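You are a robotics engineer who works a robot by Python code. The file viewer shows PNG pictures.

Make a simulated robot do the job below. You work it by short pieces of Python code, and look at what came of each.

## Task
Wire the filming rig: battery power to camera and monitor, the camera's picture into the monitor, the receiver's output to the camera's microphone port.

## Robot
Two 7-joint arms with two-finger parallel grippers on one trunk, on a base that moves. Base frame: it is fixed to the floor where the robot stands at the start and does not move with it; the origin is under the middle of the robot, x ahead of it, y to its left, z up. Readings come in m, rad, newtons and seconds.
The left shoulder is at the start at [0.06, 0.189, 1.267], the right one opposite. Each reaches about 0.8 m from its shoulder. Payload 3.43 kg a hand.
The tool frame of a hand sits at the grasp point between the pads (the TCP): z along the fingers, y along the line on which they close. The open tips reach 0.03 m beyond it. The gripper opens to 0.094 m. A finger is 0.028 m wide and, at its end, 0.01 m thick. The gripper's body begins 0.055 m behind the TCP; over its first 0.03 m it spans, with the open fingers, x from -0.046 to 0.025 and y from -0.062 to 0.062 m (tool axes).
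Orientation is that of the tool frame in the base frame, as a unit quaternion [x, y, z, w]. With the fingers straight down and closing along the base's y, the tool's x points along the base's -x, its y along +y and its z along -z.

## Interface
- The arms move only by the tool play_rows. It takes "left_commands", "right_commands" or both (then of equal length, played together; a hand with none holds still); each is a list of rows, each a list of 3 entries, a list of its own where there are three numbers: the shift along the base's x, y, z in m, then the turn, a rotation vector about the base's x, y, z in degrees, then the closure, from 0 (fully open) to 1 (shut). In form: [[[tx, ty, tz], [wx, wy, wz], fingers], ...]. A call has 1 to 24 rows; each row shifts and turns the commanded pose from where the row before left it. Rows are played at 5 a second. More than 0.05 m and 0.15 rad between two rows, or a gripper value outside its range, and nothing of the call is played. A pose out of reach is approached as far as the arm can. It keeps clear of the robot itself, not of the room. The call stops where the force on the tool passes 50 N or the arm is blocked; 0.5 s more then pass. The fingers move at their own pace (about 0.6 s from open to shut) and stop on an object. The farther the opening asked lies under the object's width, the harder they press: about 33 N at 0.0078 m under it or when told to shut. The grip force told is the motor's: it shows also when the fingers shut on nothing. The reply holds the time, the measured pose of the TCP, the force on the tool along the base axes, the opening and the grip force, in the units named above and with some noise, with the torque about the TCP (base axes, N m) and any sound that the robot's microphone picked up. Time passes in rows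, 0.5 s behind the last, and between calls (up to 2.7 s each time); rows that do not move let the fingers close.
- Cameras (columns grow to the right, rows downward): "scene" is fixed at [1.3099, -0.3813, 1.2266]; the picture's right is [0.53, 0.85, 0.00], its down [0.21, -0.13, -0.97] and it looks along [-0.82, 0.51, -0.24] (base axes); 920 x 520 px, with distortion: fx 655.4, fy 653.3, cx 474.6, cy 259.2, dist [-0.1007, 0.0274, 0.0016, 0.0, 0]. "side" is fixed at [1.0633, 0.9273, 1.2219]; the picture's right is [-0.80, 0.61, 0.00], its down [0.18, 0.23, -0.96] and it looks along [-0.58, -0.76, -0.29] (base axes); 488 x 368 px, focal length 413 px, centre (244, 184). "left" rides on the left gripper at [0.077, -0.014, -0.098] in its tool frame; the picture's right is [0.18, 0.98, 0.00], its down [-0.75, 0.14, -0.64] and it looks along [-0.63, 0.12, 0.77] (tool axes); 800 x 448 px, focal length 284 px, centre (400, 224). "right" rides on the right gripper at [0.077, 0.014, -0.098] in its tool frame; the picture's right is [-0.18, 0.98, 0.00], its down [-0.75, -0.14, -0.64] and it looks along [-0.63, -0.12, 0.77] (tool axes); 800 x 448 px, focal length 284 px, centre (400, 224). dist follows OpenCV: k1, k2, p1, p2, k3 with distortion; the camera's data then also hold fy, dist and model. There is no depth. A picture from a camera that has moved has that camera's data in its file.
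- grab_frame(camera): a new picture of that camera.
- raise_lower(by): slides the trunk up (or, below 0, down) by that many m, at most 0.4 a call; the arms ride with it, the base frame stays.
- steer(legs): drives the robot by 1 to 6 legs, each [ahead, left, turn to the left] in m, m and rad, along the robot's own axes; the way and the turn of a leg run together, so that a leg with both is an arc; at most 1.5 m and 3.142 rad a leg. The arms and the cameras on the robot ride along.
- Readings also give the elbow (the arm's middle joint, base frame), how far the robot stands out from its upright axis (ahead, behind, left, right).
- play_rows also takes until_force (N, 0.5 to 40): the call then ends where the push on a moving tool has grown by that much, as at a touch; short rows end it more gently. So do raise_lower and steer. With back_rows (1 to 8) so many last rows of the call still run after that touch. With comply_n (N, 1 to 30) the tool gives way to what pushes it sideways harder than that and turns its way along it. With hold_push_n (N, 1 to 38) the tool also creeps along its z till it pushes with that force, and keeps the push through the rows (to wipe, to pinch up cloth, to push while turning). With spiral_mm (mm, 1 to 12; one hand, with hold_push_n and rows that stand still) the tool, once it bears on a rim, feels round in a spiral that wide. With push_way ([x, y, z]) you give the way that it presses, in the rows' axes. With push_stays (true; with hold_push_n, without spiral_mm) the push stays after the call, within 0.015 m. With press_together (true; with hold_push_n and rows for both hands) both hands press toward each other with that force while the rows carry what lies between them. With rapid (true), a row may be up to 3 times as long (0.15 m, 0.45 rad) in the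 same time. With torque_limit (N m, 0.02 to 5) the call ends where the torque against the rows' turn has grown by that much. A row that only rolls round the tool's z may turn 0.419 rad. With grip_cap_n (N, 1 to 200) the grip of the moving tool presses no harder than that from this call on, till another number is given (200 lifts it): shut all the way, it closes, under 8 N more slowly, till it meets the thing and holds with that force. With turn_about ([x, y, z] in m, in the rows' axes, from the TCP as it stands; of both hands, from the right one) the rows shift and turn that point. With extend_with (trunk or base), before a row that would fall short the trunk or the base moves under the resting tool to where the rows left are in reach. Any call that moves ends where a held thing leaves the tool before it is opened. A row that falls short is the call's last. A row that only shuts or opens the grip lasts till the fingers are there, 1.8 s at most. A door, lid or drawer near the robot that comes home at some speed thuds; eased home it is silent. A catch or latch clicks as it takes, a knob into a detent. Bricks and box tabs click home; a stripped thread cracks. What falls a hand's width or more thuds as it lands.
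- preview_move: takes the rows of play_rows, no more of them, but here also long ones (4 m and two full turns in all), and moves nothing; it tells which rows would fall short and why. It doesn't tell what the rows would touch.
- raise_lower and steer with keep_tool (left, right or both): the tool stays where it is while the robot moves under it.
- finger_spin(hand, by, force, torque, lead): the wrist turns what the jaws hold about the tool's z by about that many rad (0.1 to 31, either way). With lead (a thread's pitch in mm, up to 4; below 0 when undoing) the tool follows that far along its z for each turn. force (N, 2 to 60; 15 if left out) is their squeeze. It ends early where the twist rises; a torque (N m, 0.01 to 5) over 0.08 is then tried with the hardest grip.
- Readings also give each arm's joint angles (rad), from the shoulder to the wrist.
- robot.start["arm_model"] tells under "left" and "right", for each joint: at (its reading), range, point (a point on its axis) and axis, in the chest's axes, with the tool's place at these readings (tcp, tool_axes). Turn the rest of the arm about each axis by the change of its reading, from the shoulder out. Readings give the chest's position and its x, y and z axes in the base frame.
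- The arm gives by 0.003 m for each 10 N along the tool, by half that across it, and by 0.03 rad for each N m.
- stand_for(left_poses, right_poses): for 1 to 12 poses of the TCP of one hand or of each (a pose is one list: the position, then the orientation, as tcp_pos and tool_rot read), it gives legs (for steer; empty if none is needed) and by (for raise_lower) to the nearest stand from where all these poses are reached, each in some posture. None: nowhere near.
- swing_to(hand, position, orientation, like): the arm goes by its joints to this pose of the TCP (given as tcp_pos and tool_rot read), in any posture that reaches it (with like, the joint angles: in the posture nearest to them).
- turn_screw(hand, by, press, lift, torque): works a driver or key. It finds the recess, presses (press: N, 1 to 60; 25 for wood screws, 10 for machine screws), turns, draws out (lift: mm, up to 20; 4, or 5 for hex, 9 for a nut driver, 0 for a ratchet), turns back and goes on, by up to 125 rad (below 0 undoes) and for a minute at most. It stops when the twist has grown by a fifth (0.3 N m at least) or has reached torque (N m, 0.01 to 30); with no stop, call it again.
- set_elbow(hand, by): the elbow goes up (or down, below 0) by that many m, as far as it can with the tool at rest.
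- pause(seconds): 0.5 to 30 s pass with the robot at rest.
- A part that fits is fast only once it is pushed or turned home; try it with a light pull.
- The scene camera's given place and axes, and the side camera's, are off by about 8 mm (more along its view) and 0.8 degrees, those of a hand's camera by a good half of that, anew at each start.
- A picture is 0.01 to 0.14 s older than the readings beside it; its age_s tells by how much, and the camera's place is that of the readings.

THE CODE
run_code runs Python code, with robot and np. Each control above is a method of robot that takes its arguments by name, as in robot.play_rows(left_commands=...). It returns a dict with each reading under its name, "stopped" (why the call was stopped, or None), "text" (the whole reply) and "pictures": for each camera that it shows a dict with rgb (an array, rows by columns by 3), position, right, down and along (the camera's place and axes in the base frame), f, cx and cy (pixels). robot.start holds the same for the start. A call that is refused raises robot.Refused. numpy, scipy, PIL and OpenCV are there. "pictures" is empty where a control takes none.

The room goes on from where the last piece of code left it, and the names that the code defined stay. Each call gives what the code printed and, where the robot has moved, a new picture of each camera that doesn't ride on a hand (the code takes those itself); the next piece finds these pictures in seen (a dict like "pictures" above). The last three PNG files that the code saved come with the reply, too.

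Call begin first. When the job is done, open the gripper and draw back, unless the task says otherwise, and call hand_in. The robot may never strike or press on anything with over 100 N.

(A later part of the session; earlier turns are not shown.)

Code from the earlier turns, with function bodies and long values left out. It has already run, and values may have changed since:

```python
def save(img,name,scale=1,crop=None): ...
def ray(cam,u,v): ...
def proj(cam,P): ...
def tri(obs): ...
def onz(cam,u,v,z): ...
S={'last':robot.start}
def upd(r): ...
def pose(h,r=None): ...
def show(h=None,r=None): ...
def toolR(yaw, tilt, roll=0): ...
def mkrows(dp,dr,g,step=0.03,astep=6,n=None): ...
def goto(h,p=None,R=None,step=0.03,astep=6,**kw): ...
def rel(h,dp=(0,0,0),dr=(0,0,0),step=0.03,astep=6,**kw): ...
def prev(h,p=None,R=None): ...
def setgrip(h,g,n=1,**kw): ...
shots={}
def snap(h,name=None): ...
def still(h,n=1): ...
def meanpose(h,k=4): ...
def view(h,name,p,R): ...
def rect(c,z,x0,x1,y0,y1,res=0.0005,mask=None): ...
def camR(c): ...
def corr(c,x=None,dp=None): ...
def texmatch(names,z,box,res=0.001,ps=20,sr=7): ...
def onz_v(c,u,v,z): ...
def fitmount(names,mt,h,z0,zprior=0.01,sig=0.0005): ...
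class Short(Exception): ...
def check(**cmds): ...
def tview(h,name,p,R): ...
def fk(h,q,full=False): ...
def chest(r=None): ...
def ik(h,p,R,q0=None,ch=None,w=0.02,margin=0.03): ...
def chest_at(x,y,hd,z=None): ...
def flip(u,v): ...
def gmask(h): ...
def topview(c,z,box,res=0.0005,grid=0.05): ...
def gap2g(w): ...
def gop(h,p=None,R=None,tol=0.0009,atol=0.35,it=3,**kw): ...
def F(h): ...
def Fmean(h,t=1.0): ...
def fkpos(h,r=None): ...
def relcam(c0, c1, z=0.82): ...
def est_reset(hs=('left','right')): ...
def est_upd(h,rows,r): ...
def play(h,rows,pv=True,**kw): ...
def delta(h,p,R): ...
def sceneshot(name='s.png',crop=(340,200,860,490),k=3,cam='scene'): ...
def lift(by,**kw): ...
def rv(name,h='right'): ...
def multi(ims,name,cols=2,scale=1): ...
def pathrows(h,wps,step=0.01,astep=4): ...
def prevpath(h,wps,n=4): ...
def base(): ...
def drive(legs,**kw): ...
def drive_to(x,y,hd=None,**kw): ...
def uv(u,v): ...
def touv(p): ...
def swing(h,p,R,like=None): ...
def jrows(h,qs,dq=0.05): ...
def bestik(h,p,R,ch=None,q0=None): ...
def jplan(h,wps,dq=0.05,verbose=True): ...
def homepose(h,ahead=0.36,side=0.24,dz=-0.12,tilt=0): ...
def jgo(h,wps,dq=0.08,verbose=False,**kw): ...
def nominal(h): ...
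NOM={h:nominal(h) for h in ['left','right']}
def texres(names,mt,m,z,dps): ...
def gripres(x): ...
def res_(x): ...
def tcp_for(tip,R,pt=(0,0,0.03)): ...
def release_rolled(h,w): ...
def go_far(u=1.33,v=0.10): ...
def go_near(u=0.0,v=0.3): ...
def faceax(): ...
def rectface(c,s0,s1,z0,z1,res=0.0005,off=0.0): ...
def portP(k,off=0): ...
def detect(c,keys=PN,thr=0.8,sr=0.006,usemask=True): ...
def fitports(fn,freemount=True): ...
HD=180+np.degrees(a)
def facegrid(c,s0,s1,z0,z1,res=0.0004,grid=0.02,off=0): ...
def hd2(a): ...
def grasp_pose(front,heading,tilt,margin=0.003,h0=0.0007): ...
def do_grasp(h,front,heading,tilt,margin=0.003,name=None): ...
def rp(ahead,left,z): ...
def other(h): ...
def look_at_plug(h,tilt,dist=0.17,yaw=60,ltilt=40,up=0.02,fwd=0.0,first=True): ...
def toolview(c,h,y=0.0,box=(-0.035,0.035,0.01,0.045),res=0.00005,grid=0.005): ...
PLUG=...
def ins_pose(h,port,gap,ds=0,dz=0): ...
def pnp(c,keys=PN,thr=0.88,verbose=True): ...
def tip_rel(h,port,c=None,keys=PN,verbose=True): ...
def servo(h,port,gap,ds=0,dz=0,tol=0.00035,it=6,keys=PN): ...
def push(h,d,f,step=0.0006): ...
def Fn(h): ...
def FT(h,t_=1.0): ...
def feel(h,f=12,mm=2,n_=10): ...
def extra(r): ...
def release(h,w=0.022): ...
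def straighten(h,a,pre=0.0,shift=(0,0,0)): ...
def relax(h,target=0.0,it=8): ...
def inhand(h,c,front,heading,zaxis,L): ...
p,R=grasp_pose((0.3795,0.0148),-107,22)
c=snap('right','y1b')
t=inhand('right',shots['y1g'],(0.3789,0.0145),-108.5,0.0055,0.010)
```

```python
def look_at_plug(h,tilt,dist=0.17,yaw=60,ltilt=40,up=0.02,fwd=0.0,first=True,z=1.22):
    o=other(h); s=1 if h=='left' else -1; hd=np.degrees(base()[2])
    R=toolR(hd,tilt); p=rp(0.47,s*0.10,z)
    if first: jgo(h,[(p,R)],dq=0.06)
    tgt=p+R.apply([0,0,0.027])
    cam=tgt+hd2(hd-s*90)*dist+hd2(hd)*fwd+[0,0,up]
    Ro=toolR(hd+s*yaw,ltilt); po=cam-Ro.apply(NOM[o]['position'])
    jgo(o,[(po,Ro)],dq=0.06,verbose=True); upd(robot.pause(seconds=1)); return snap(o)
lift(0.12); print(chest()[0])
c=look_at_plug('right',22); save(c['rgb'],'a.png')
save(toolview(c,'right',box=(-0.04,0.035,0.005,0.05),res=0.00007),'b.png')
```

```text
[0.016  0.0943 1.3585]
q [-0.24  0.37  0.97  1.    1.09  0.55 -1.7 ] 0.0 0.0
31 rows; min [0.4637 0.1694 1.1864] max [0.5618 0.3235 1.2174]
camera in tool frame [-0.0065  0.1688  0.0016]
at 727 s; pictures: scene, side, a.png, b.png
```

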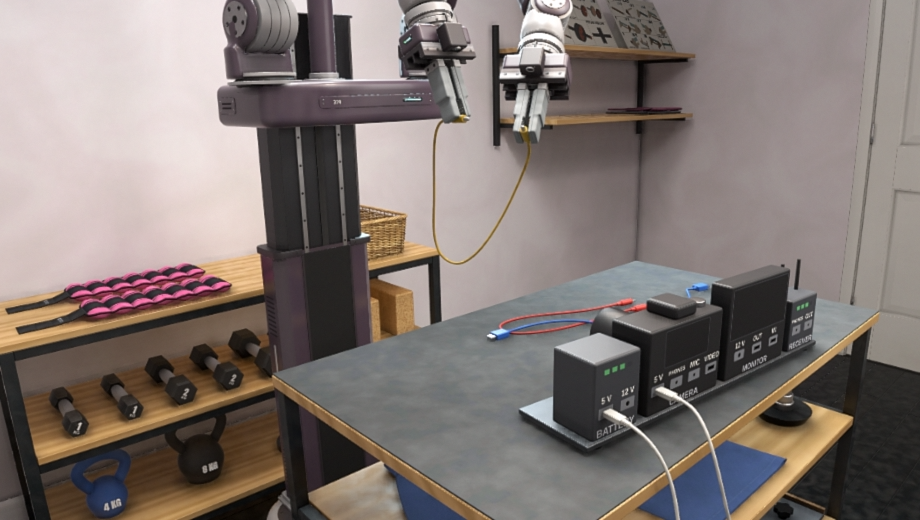

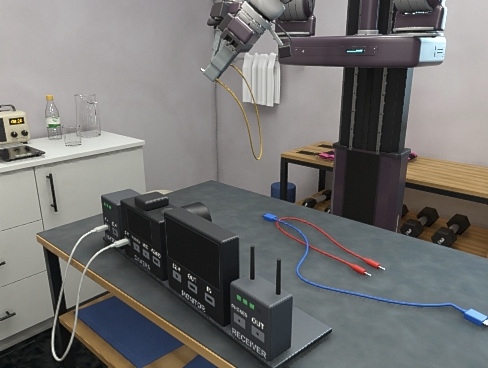

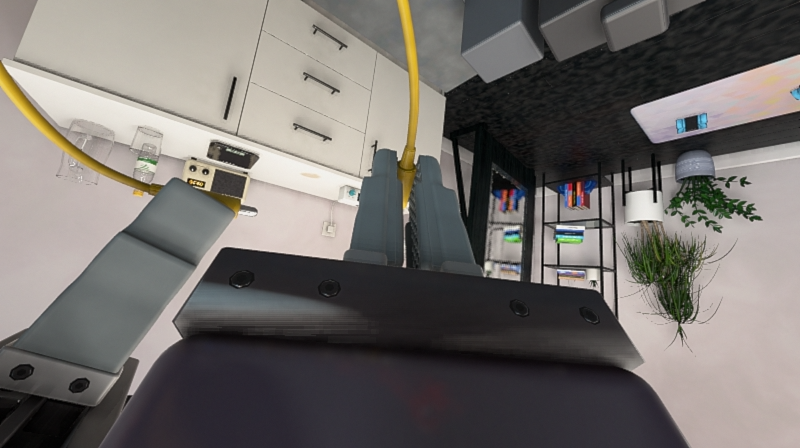

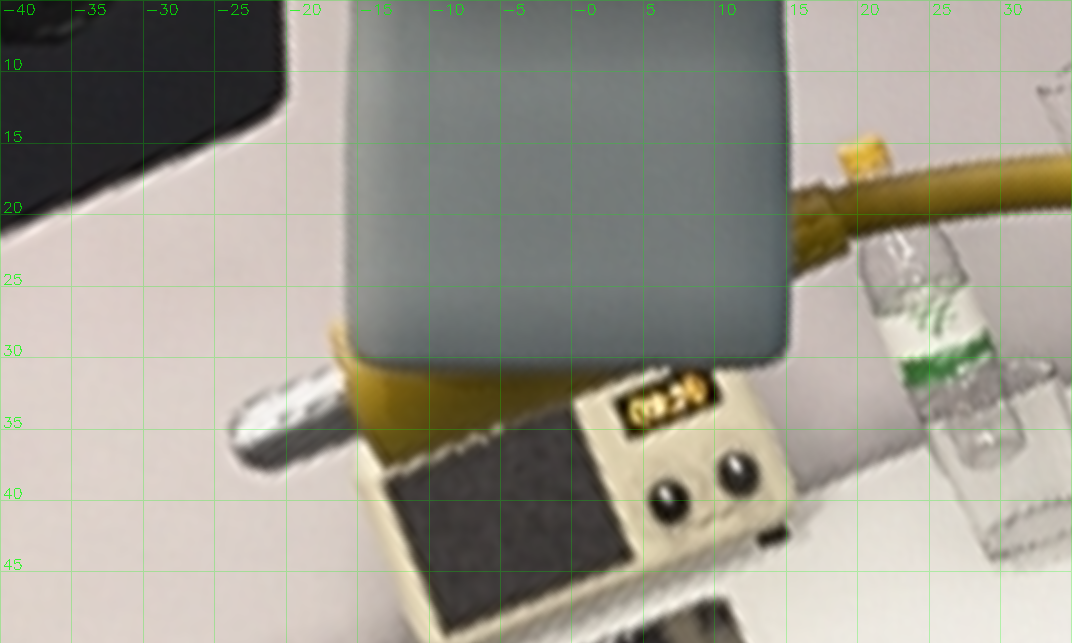

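```python
PLUG['right']=dict(tip=np.array([-0.0232,0,0.0374]),tilt=21.5,L=0.0095)
jgo('left',[(rp(0.45,0.22,1.22),toolR(11,7))],dq=0.06)
jgo('right',[(rp(0.45,-0.20,1.22),toolR(11,10))],dq=0.06)
c=look_at_plug('left',7); save(c['rgb'],'a.png')
save(toolview(c,'left',box=(-0.04,0.035,0.005,0.05),res=0.00007),'b.png')
```

```text
q [-0.23  0.35  0.98  1.04  1.15  0.54 -1.77] 0.0 0.0
29 rows; min [ 0.4951 -0.0116  1.1866] max [0.5433 0.2222 1.2181]
camera in tool frame [ 0.0012 -0.165   0.012 ]
at 750 s; pictures: scene, side, a.png, b.png
```

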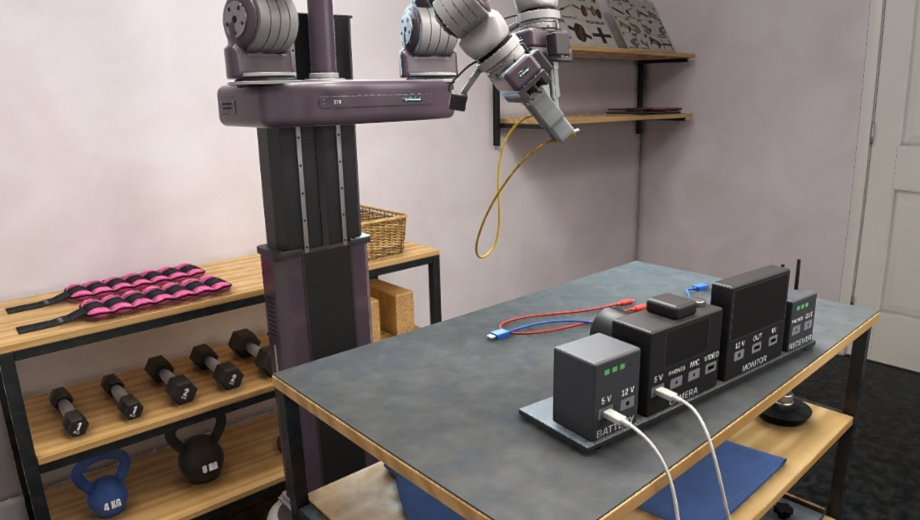

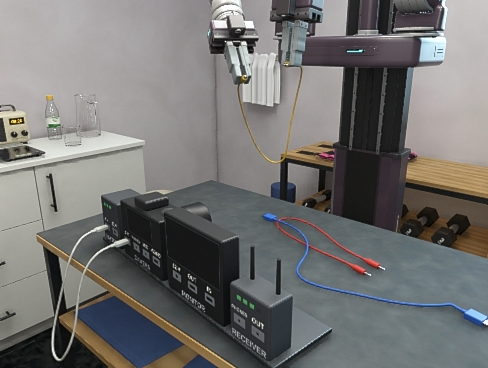

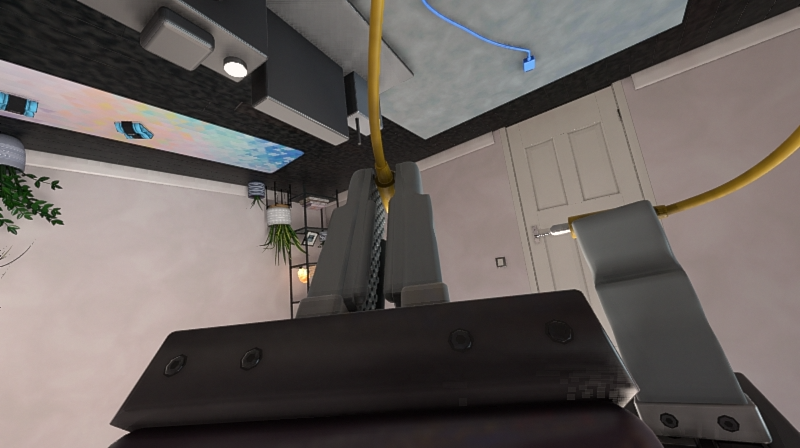

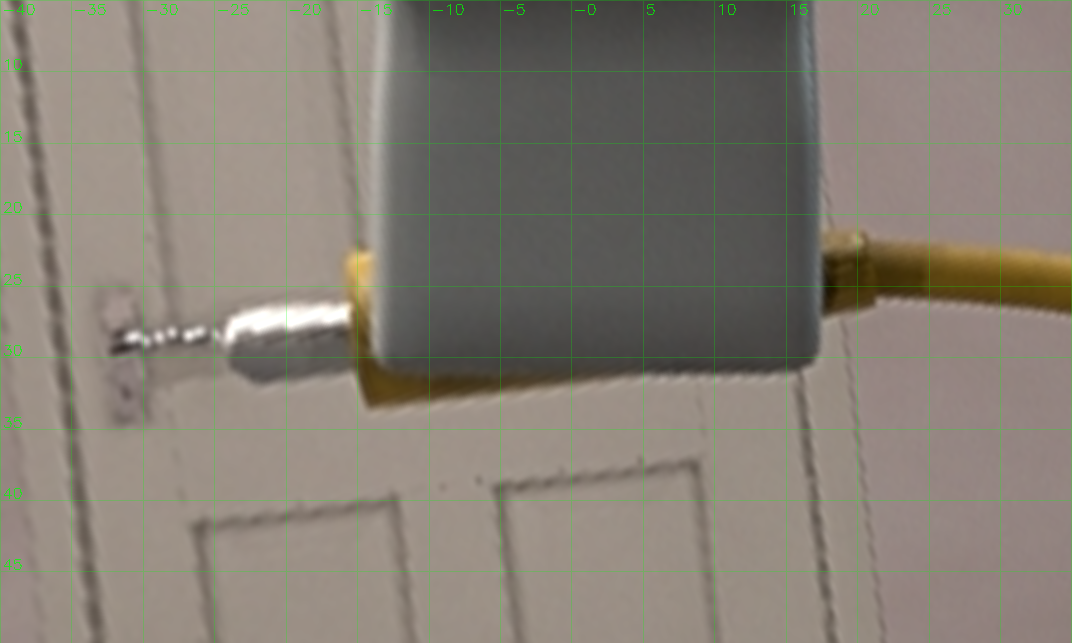

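```python
PLUG['left']=dict(tip=np.array([-0.0262,0,0.0293]),tilt=7.1,L=0.0095)
jgo('right',[(rp(0.42,-0.20,1.25),toolR(11,15))],dq=0.06)
jgo('left',[(rp(0.42,0.20,1.25),toolR(11,7))],dq=0.06)
lift(0.03); show('left'); show('right'); print(chest()[0], S['last']['stands out'])
print(touv(portP('b12')),touv(portP('m12')))
```

```text
left p [0.3863 0.3668 1.2789] q [-0.096  0.993  0.006  0.063] F [-0.5, -0.1, -0.4] T [0.01, 0.0, 0.02] gap 0.0097 gf 32.8 j [0.024, 0.225, 0.23, 2.019, 0.003, 0.539, -0.026]
right p [ 0.4643 -0.0258  1.2809] q [-0.094  0.987  0.01   0.131] F [0.0, -0.1, -1.3] T [0.01, -0.02, -0.03] gap 0.0095 gf 32.9 j [0.045, 0.168, 0.237, 2.128, 0.021, 0.344, -0.063]
[0.0149 0.0947 1.392 ] [0.457, 0.255, 0.263, 0.263]
(np.float64(0.8143139760307029), np.float64(-0.018670010557788885)) (np.float64(0.8419271571143554), np.float64(0.2143264707066154))
at 761 s; pictures: scene, side
```

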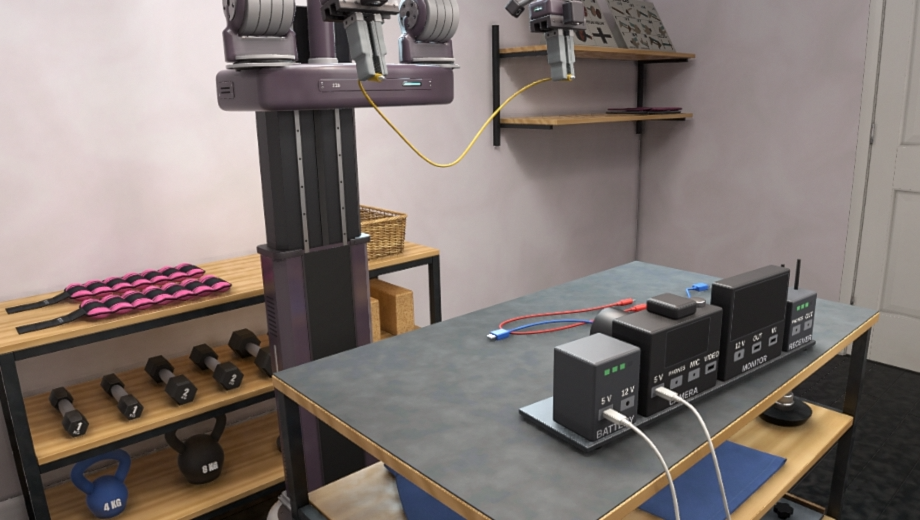

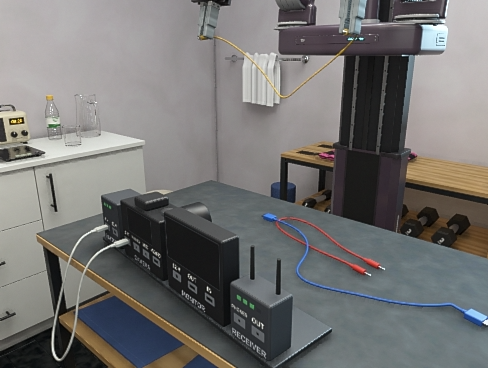

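```python
go_far(1.36,0.07)
r=drive_to(1.385,0.33,HD-360); print(r['stopped']); show('left'); show('right')
```

```text
base [-0.0555  0.0805  0.19  ] stands [0.452, 0.255, 0.263, 0.264]
base [-0.2762  1.2022  0.192 ] stands [0.457, 0.255, 0.255, 0.258]
base [-0.1025  1.2803 -1.386 ] stands [0.457, 0.265, 0.256, 0.264]
base [ 1.0479  1.5057 -2.952 ] stands [0.457, 0.26, 0.263, 0.267]
base [ 1.3163  0.3195 -2.959 ] stands [0.457, 0.26, 0.264, 0.258]
base [ 1.3896  0.3273 -3.067 ] stands [0.455, 0.254, 0.266, 0.262]
None
left p [0.9838 0.1027 1.2804] q [ 0.997  0.037 -0.063  0.003] F [-0.2, -0.6, -0.4] T [0.06, -0.01, -0.02] gap 0.0097 gf 32.6 j [0.024, 0.223, 0.23, 2.021, 0.003, 0.541, -0.024]
right p [0.9548 0.5018 1.2803] q [ 0.991  0.037 -0.131  0.003] F [0.0, 0.5, 0.2] T [0.02, -0.01, 0.0] gap 0.0095 gf 32.5 j [0.044, 0.166, 0.237, 2.131, 0.021, 0.342, -0.061]
at 792 s; pictures: scene, side
```

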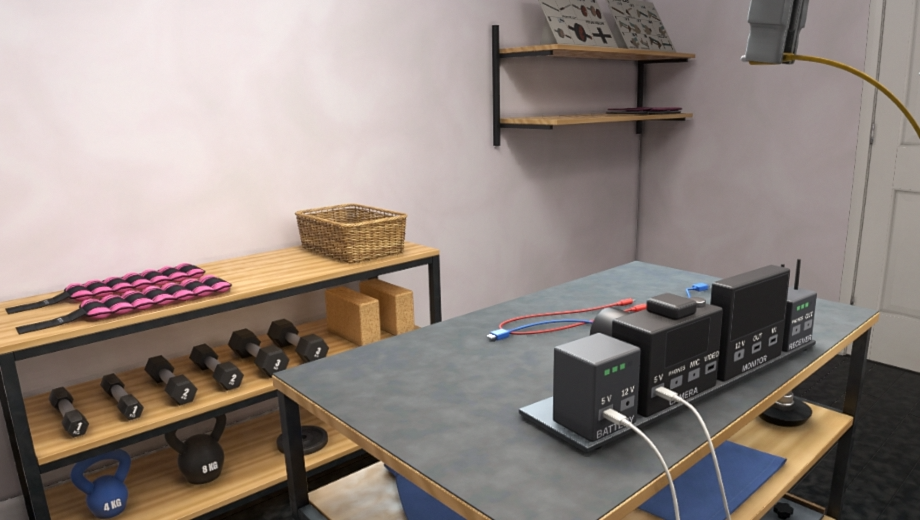

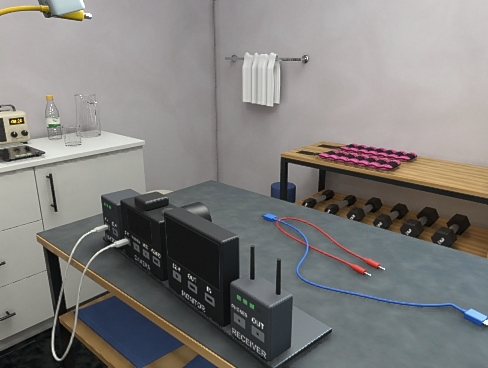

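```python
lift(1.24-chest()[0][2])
jgo('right',[(np.array([0.95,0.44,1.03]),toolR(HD,15))],dq=0.05)
h='left'; port='b12'; R=ins_pose(h,port,0.04)[1]
jgo(h,[(ins_pose(h,port,0.08,dz=0.07)[0],R),(ins_pose(h,port,0.04,dz=0.01)[0],R)],dq=0.04,verbose=True)
upd(robot.pause(seconds=0.6)); show(h)
e,a,c=tip_rel(h,port); save(c['rgb'],'a.png')
```

```text
q [-0.1   0.8   0.24  1.71 -0.05  0.26  0.15] 0.0 0.0
q [-0.09  1.04  0.23  1.45 -0.04  0.3   0.13] 0.0 0.0
22 rows; min [0.8705 0.1037 0.9021] max [0.9752 0.1452 1.1202]
left p [0.8736 0.1444 0.9013] q [ 0.997  0.037 -0.063  0.002] F [0.2, -0.3, 0.1] T [0.02, 0.0, -0.02] gap 0.0097 gf 32.9 j [-0.094, 0.997, 0.302, 1.414, -0.044, 0.304, 0.138]
ports ['cph', 'cmic', 'cvid'] res px 0.03 d [-0.7 -0.1  0.1  0.7  0.7  1.4]
tip (gap,side,up) mm: by reading [41.3  1.5 11.2] by picture [40.53  1.37 11.34] angles [-0.07  0.18  0.13]
at 806 s; pictures: scene, side, a.png
```

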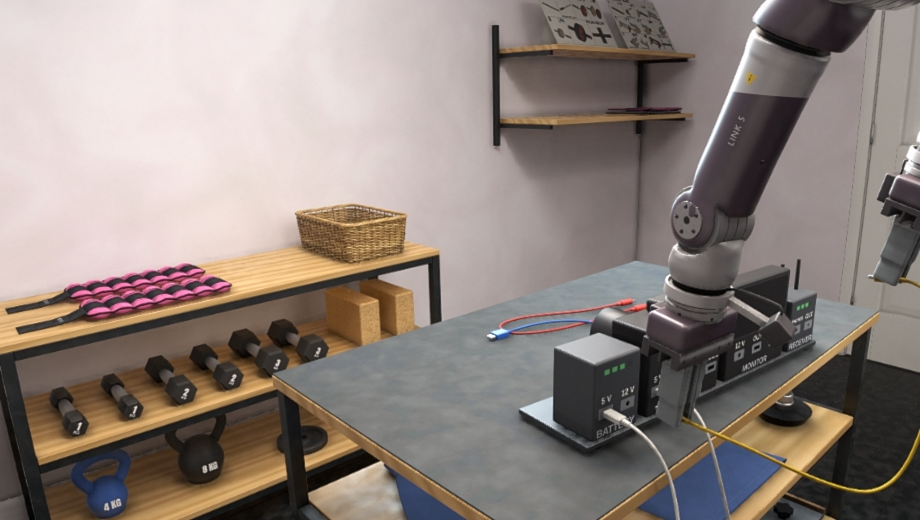

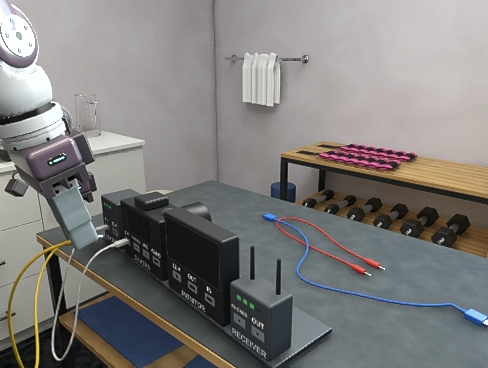

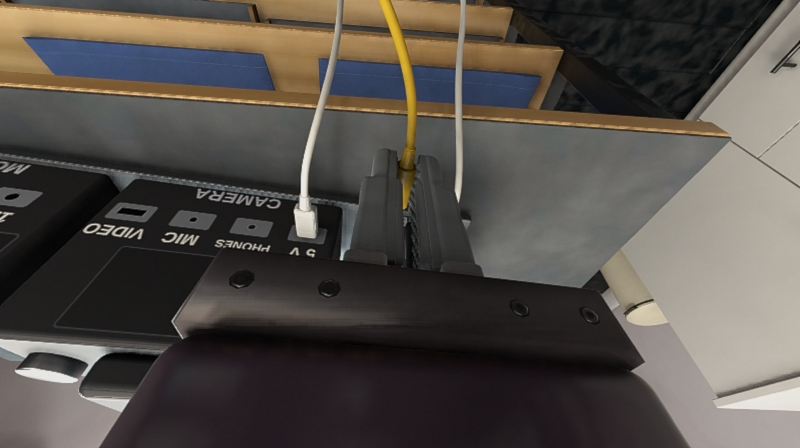

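```python
r=goto(h,*ins_pose(h,port,0.03),step=0.005,until_force=4); print(r['stopped'])
r=goto(h,*ins_pose(h,port,0.012),step=0.003,until_force=4); print(r['stopped'])
e,a,c=tip_rel(h,port)
e=servo(h,port,0.003,dz=0.0003)
e,a,c=tip_rel(h,port); save(c['rgb'],'a.png'); print(Fn(h))
```

```text
None
None
ports ['cph', 'cmic', 'cvid'] res px 0.03 d [-0.1  0.2  0.4  0.1  0.4 -0.4]
tip (gap,side,up) mm: by reading [11.  -0.2  0.5] by picture [10.86  0.06  0.98] angles [-0.03  0.16  0.11]
  tip [10.87  0.05  0.99] [-0.03  0.16  0.11]
  tip [ 2.74 -0.47 -0.32] [ 0.05 -0.02  0.03]
  tip [ 2.87 -0.49 -0.21] [0.04 0.   0.03]
  tip [ 3.83 -0.63  1.59] [-0.12  0.14  0.19]
  tip [ 3.07  0.5  -0.27] [-0.01  0.09  0.07]
  tip [ 3.05 -0.23  1.07] [-0.03  0.03  0.11]
ports ['cph', 'cmic'] res px 0.01 d [ 0.4  0.5  0.6  0.5  0.1 -1.2]
tip (gap,side,up) mm: by reading [ 3.2 -0.8 -0.5] by picture [ 3.56 -0.1   0.05] angles [-0.09  0.05  0.16]
[ 0.  -0.7 -0.3]
at 812 s; pictures: scene, side, a.png
```

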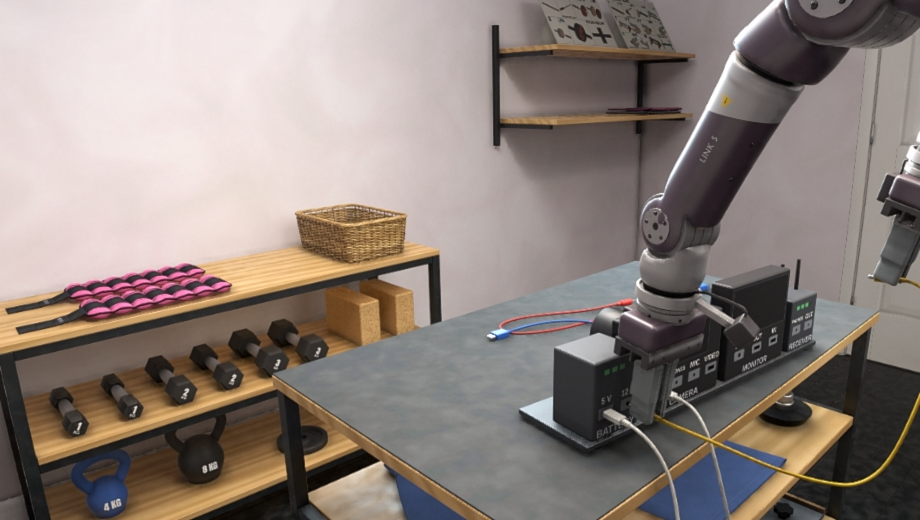

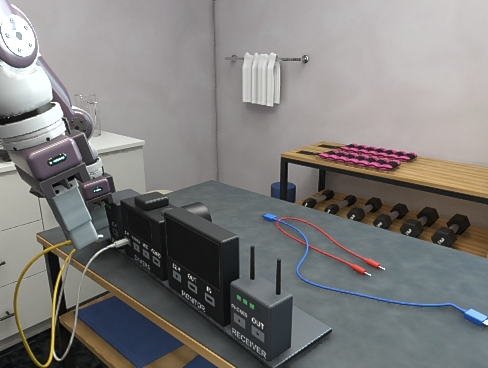

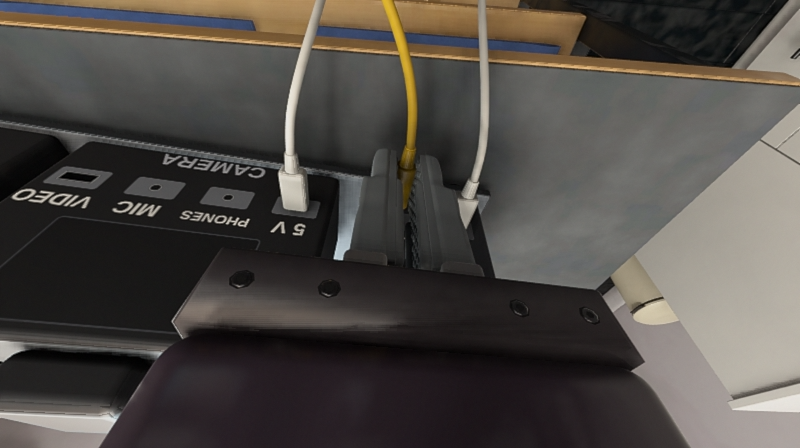

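```python
r=push(h,0.008,4); print(extra(r),Fn(h)); e,a,c=tip_rel(h,port)
```

```text
STOPPED: stopped in row 7 (left hand): the force on the tool changed by as much as was asked; the commanded pose now lies on the row's line, as far along as the tool got
[]
["stopped in row 7 (left hand): the force on the tool changed by as much as was asked; the commanded pose now lies on the row's line, as far along as the tool got"] [ 0.1 -0.2 -0.7]
ports ['cph', 'cmic'] res px 0.0 d [-0.4  1.1  1.2  1.3  1.1 -0.6]
tip (gap,side,up) mm: by reading [ 0.9 -1.  -0.3] by picture [0.47 0.42 0.92] angles [-0.09  0.08  0.11]
at 814 s; pictures: scene, side
```

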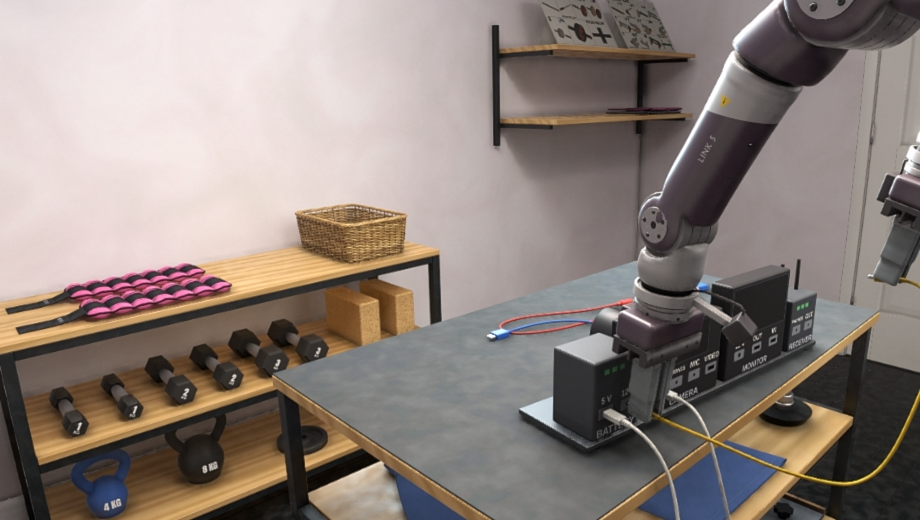

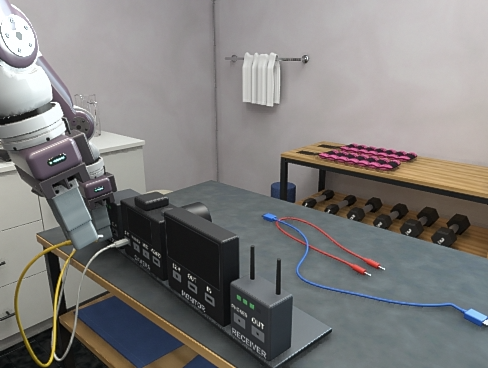

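```python
r=feel(h,10,2); e,a,c=tip_rel(h,port); save(c['rgb'],'a.png'); show(h)
```

```text
STOPPED: stopped in row 10 (left hand): it sank and bears again, or is held from two sides; the commanded pose is now the measured one
['stopped in row 10 (left hand): it sank and bears again, or is held from two sides; the commanded pose is now the measured one'] [ 6.  -3.   2.6] 0.0097
ports ['cph', 'cmic'] res px 0.02 d [ 0.6 -0.7 -0.2 -0.1 -0.6  0.2]
tip (gap,side,up) mm: by reading [-6.2  0.9  1.4] by picture [-5.57  0.08  1.16] angles [-1.43 -1.71  0.73]
left p [0.8262 0.1387 0.8926] q [ 0.998  0.042 -0.046  0.014] F [6.2, -2.5, 2.6] T [-0.07, -0.02, 0.04] gap 0.0097 gf 33.1 j [-0.094, 1.189, 0.19, 1.15, -0.068, 0.522, 0.162]
at 820 s; pictures: scene, side, a.png
```

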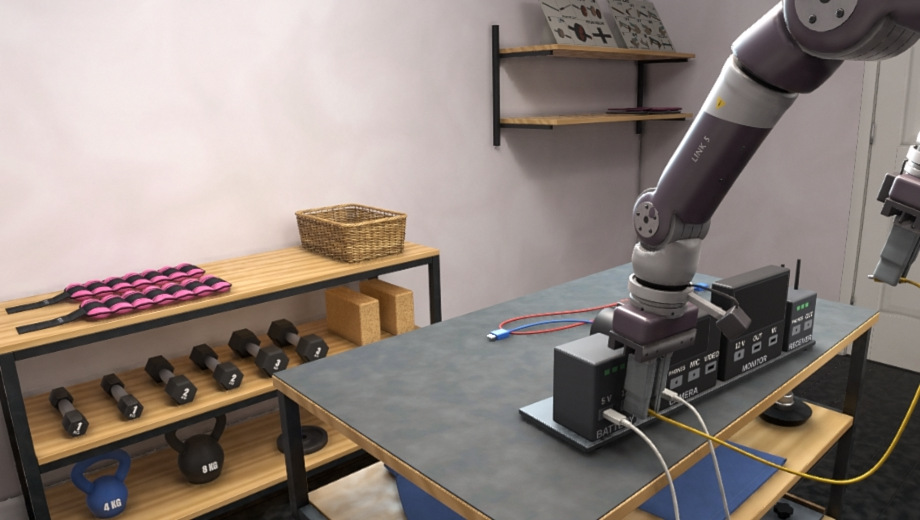

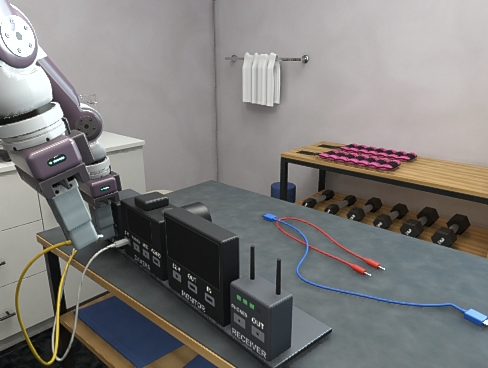

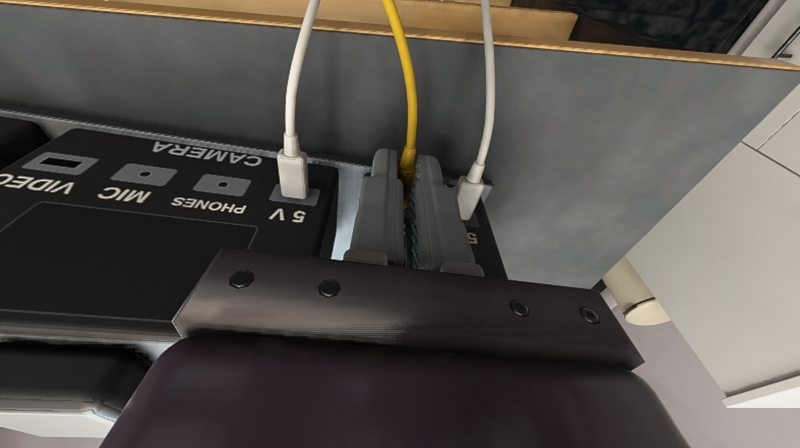

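```python
r=straighten(h,a,pre=0.5); print(Fn(h)); e,a,c=tip_rel(h,port)
r=push(h,0.010,12,step=0.0005); print(extra(r),Fn(h)); e,a,c=tip_rel(h,port)
```

```text
[ 4.  -2.   2.1]
ports ['cph', 'cmic'] res px 0.02 d [-0.9  0.8  0.7  0.3  1.1 -0.3]
tip (gap,side,up) mm: by reading [-4.7 -0.8 -0. ] by picture [-5.7   0.14  0.84] angles [ 0.21  0.77 -0.27]
STOPPED: stopped in row 20 (left hand): the force on the tool changed by as much as was asked; the commanded pose now lies on the row's line, as far along as the tool got
[]
['heard: snap', "stopped in row 20 (left hand): the force on the tool changed by as much as was asked; the commanded pose now lies on the row's line, as far along as the tool got"] [ 4.6 -1.7  3.4]
ports ['cph', 'cmic'] res px 0.0 d [-0.4 -0.3  0.4  0.1  0.5  0.3]
tip (gap,side,up) mm: by reading [-9.1  0.3  0.8] by picture [-9.59  0.03  1.23] angles [-0.25  0.17  0.01]
at 826 s; pictures: scene, side
```

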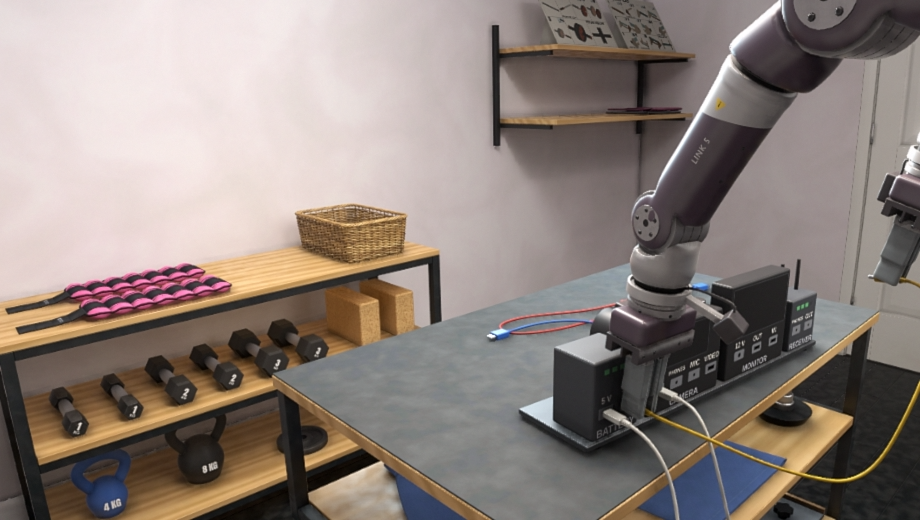

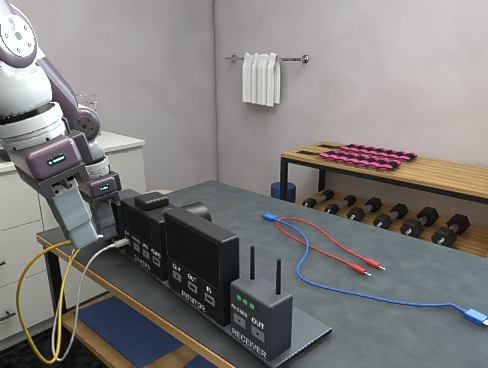

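```python
relax(h); e,a,c=tip_rel(h,port)
relax(h,-3); e,a,c=tip_rel(h,port)
relax(h); e,a,c=tip_rel(h,port)
if e[0]<-0.0085: release(h)
c=snap(h); save(c['rgb'],'a.png')
```

```text
relaxed [0.9 1.3 0.4] 7
ports ['cph', 'cmic'] res px 0.02 d [ 1.1 -0.2 -0.2  0.2 -0.9 -0.6]
tip (gap,side,up) mm: by reading [-10.8   0.2   1.5] by picture [-9.6   0.03  1.23] angles [ 0.12  0.43 -0.06]
relaxed [-4.2 -1.1 -0.7] 2
ports ['cph', 'cmic'] res px 0.01 d [ 0.  -0.   0.5  0.6  0.4  0. ]
tip (gap,side,up) mm: by reading [-9.6 -0.   0.8] by picture [-9.56 -0.    1.31] angles [0.04 0.75 0.03]
relaxed [-0.7 -0.4  0.3] 2
ports ['cph', 'cmic'] res px 0.02 d [ 0.  -0.9  0.2  0.1  0.2  0.7]
tip (gap,side,up) mm: by reading [-9.5  1.   1.1] by picture [-9.58  0.02  1.29] angles [0.04 0.64 0.01]
[] [-0.  -0.6 -0.1] 0.0216
[]
[]
at 844 s; pictures: scene, side, a.png
```

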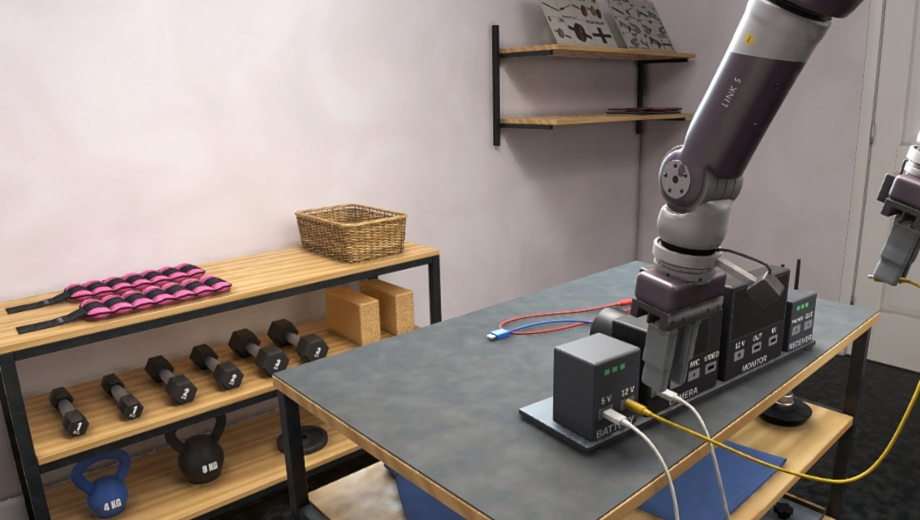

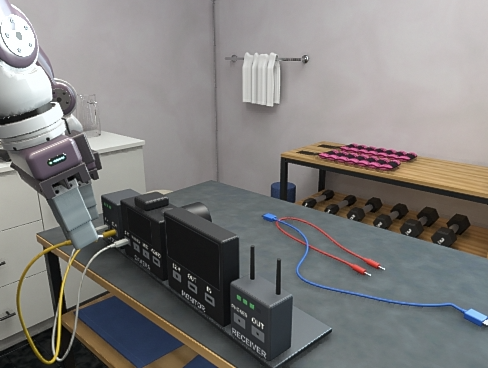

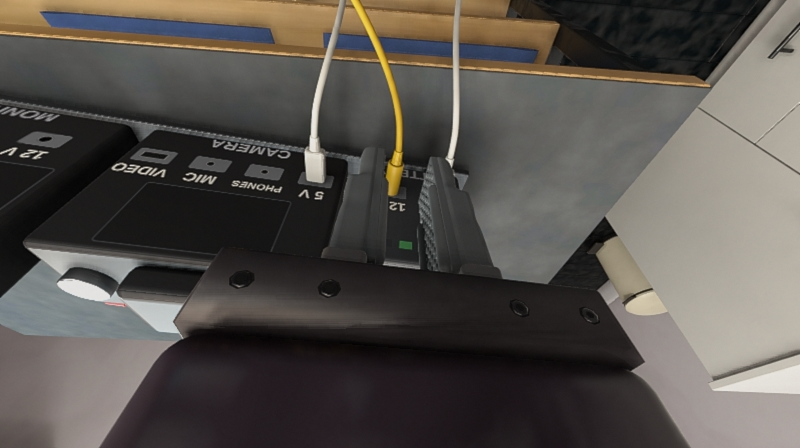

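```python
jgo('left',[(np.array([0.95,0.05,1.05]),toolR(HD,10))],dq=0.05)
h='right'; port='m12'
for g in (0.08,0.04,0,-0.01):
    print(g,bestik(h,*ins_pose(h,port,g)))
```

```text
0.08 (array([-0.2887,  0.9273,  0.3737,  1.7141,  0.4213, -0.2572, -0.1397]), np.float64(4.0082813064356427e-07), np.float64(3.085480938461258e-05))
0.04 (array([-0.26  ,  0.6317,  1.1134,  0.9316, -0.7565,  0.1372,  0.9941]), np.float64(4.4443675524544596e-07), np.float64(3.0166373375558873e-05))
0 (array([-0.2364,  0.8752,  0.7112,  1.078 , -0.6614,  0.1396,  0.8768]), np.float64(2.810300757335227e-07), np.float64(2.0150593094130494e-05))
-0.01 (array([-0.2311,  0.9421,  0.599 ,  1.1158, -0.621 ,  0.1442,  0.8313]), np.float64(2.3451785948235961e-07), np.float64(1.5938561426675588e-05))
at 847 s; pictures: scene, side
```

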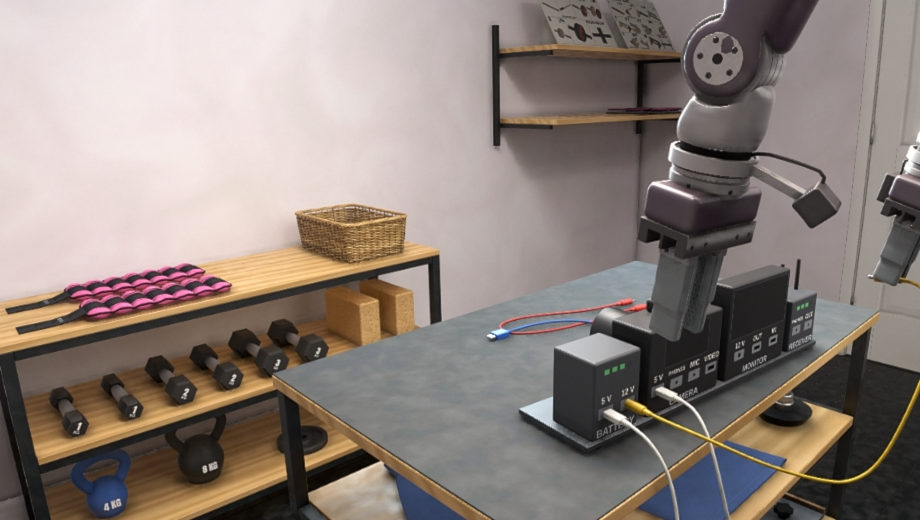

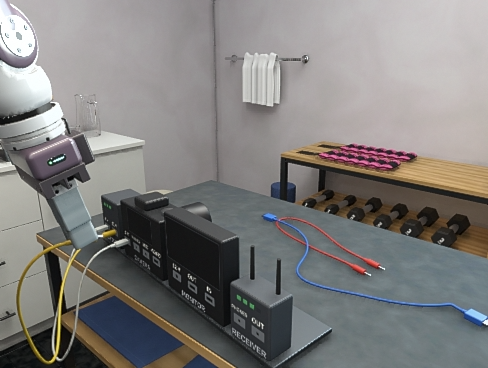

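```python
cp,cR=chest(); print(cp)
for x in (1.39,1.45):
  for z in (1.24,1.16,1.10):
    for y in (0.23,0.27):
        ch=(np.array([x,y,z]),cR)
        print(x,y,z,[ (np.round(q[0],2).tolist(),round(q[1],4)) for q in [bestik(h,*ins_pose(h,port,g),ch=ch) for g in (0.04,-0.01)]])
```

```text
[1.3827 0.3279 1.2428]
1.39 0.23 1.24 [([-0.01, 0.86, 0.53, 1.5, 0.02, -0.13, -0.01], np.float64(0.0)), ([-0.01, 0.93, 0.56, 1.22, -0.04, 0.06, 0.05], np.float64(0.0))]
1.39 0.27 1.24 [([-0.11, 0.97, 0.32, 1.62, 0.27, -0.15, -0.17], np.float64(0.0)), ([-0.1, 0.91, 0.63, 1.13, -0.36, 0.1, 0.45], np.float64(0.0))]
1.39 0.23 1.16 [([-0.01, 0.57, 0.64, 1.54, -0.12, 0.02, 0.13], np.float64(0.0)), ([-0.01, 0.75, 0.45, 1.42, -0.02, 0.14, 0.03], np.float64(0.0))]
1.39 0.27 1.16 [([-0.11, 0.46, 0.87, 1.33, -0.36, 0.11, 0.47], np.float64(0.0)), ([-0.1, 0.74, 0.49, 1.37, -0.21, 0.17, 0.3], np.float64(0.0))]
1.39 0.23 1.1 [([-0.01, 0.46, 0.51, 1.66, -0.02, 0.13, 0.03], np.float64(0.0)), ([-0.01, 0.61, 0.42, 1.48, -0.01, 0.25, 0.02], np.float64(0.0))]
1.39 0.27 1.1 [([-0.11, 0.47, 0.51, 1.64, -0.27, 0.15, 0.37], np.float64(0.0)), ([-0.1, 0.57, 0.53, 1.37, -0.12, 0.29, 0.21], np.float64(0.0))]
1.45 0.23 1.24 [([0.0, 1.0, 0.44, 1.26, 0.02, 0.07, -0.02], np.float64(0.0)), ([0.0, 1.18, 0.29, 1.06, 0.0, 0.24, -0.01], np.float64(0.0))]
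1.45 0.27 1.24 [([-0.09, 0.96, 0.55, 1.15, -0.28, 0.11, 0.36], np.float64(0.0)), ([-0.08, 1.19, 0.28, 1.04, -0.11, 0.26, 0.18], np.float64(0.0))]
1.45 0.23 1.16 [([0.0, 0.78, 0.43, 1.38, 0.01, 0.17, -0.01], np.float64(0.0)), ([0.0, 0.96, 0.3, 1.18, 0.0, 0.33, -0.0], np.float64(0.0))]
1.45 0.27 1.16 [([-0.09, 0.74, 0.54, 1.28, -0.15, 0.21, 0.23], np.float64(0.0)), ([-0.08, 0.95, 0.34, 1.12, -0.08, 0.35, 0.15], np.float64(0.0))]
1.45 0.23 1.1 [([0.0, 0.65, 0.4, 1.44, 0.0, 0.28, -0.01], np.float64(0.0)), ([0.0, 0.83, 0.28, 1.23, 0.0, 0.42, -0.0], np.float64(0.0))]
1.45 0.27 1.1 [([-0.09, 0.62, 0.47, 1.36, -0.1, 0.31, 0.18], np.float64(0.0)), ([-0.08, 0.83, 0.3, 1.19, -0.07, 0.44, 0.13], np.float64(0.0))]
at 847 s; pictures: none, as the robot has not moved
```

```python
r=drive_to(1.465,0.235,HD-360,keep_tool='right'); print(r['stopped'])
r=lift(-0.10,keep_tool='both'); print(r['stopped'],chest()[0]); show('right'); show('left')
R=ins_pose(h,port,0.04)[1]
jgo(h,[(ins_pose(h,port,0.07,dz=0.06)[0],R),(ins_pose(h,port,0.04,dz=0.01)[0],R)],dq=0.04,verbose=True)
upd(robot.pause(seconds=0.6)); show(h)
e,a,c=tip_rel(h,port); save(c['rgb'],'a.png')
```

```text
base [ 1.4608  0.2349 -3.069 ] stands [0.524, 0.262, 0.296, 0.289]
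None
None [1.4596 0.2355 1.1444]
right p [0.9532 0.4413 1.0309] q [ 0.991  0.035 -0.13   0.004] F [-0.4, 0.4, -0.1] T [0.0, -0.03, 0.0] gap 0.0095 gf 32.3 j [0.136, 0.401, 0.161, 1.843, 0.073, 0.475, -0.194]
left p [ 1.024  -0.0426  1.0502] q [ 0.996  0.033 -0.087  0.004] F [0.8, -0.7, 0.6] T [0.01, 0.01, -0.01] gap 0.0216 gf 0.1 j [0.162, 0.25, 0.267, 1.841, 0.049, 0.609, -0.204]
q [-0.01  0.69  0.15  1.7  -0.02  0.22  0.02] 0.0 0.0
q [-0.01  0.87  0.16  1.53 -0.02  0.21  0.02] 0.0 0.0
13 rows; min [0.8624 0.3765 0.9018] max [0.9441 0.435  1.0217]
right p [0.8602 0.3756 0.9017] q [ 0.982  0.035 -0.187  0.007] F [0.0, 0.5, 0.2] T [0.01, -0.02, -0.03] gap 0.0095 gf 32.8 j [-0.012, 0.841, 0.215, 1.492, -0.017, 0.215, 0.028]
ports ['cph', 'cmic', 'cvid', 'min', 'rph', 'rout'] res px 0.04 d [ 0.   0.3 -0.   0.4 -0.  -1.3]
tip (gap,side,up) mm: by reading [38.4 -0.  10.8] by picture [38.5   0.53 10.79] angles [-0.02 -0.08 -0.2 ]
at 856 s; pictures: scene, side, a.png
```

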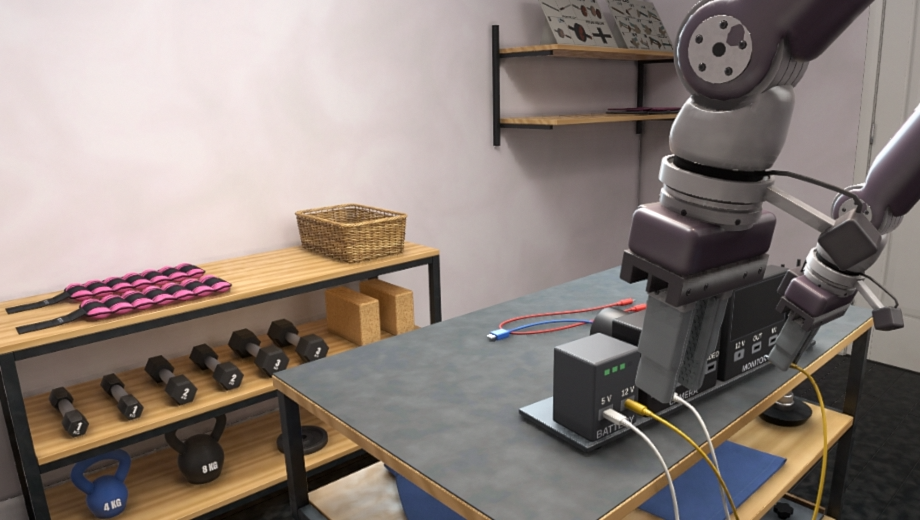

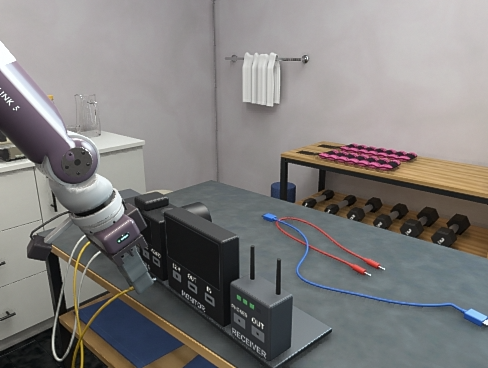

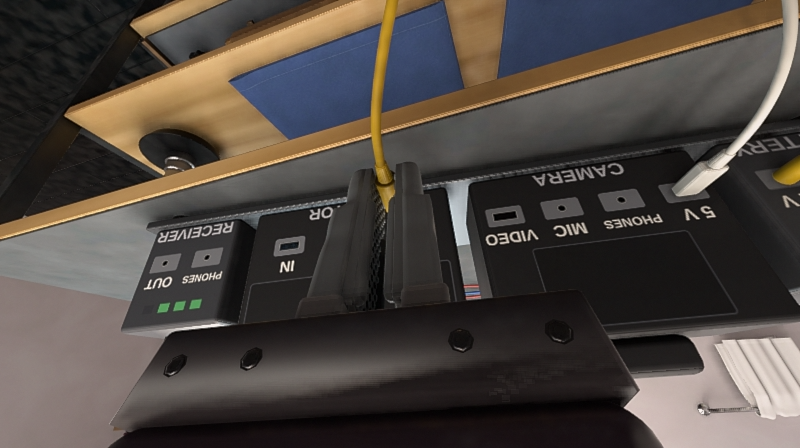

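```python
r=goto(h,*ins_pose(h,port,0.03),step=0.005,until_force=4); print(r['stopped'])
r=goto(h,*ins_pose(h,port,0.012),step=0.003,until_force=4); print(r['stopped'])
e,a,c=tip_rel(h,port)
e=servo(h,port,0.003,dz=0.0005,tol=0.0005)
e,a,c=tip_rel(h,port); save(c['rgb'],'a.png'); print(Fn(h))
r=push(h,0.007,4); print(Fn(h)); e,a,c=tip_rel(h,port)
```

```text
None
None
ports ['cph', 'cmic', 'cvid', 'min', 'rph', 'rout'] res px 0.05 d [ 1.1 -0.  -0.4  2.3 -0.7  0.1]
tip (gap,side,up) mm: by reading [ 9.7 -0.4  1.8] by picture [10.94 -0.38  1.3 ] angles [-0.01 -0.11  0.27]
  tip [10.94 -0.38  1.3 ] [-0.01 -0.11  0.27]
  tip [3.48 0.24 0.6 ] [-0.   -0.06  0.27]
ports ['cph', 'cmic', 'cvid', 'min', 'rph', 'rout'] res px 0.05 d [ 0.6  0.8  0.6 -1.2  0.1 -0.8]
tip (gap,side,up) mm: by reading [ 2.8 -0.6 -0. ] by picture [3.49 0.24 0.61] angles [-0.   -0.06  0.27]
[-0.8  0.7  0.3]
STOPPED: stopped in row 8 (right hand): the force on the tool changed by as much as was asked; the commanded pose now lies on the row's line, as far along as the tool got
[]
[0.3 0.4 0.1]
ports ['cph', 'cmic', 'cvid', 'min', 'rph', 'rout'] res px 0.05 d [ 0.6  0.9  0.1 -0.2 -0.2 -0.1]
tip (gap,side,up) mm: by reading [ 0.  -0.5  0.3] by picture [0.67 0.37 0.36] angles [-0.   -0.2   0.27]
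at 862 s; pictures: scene, side, a.png
```

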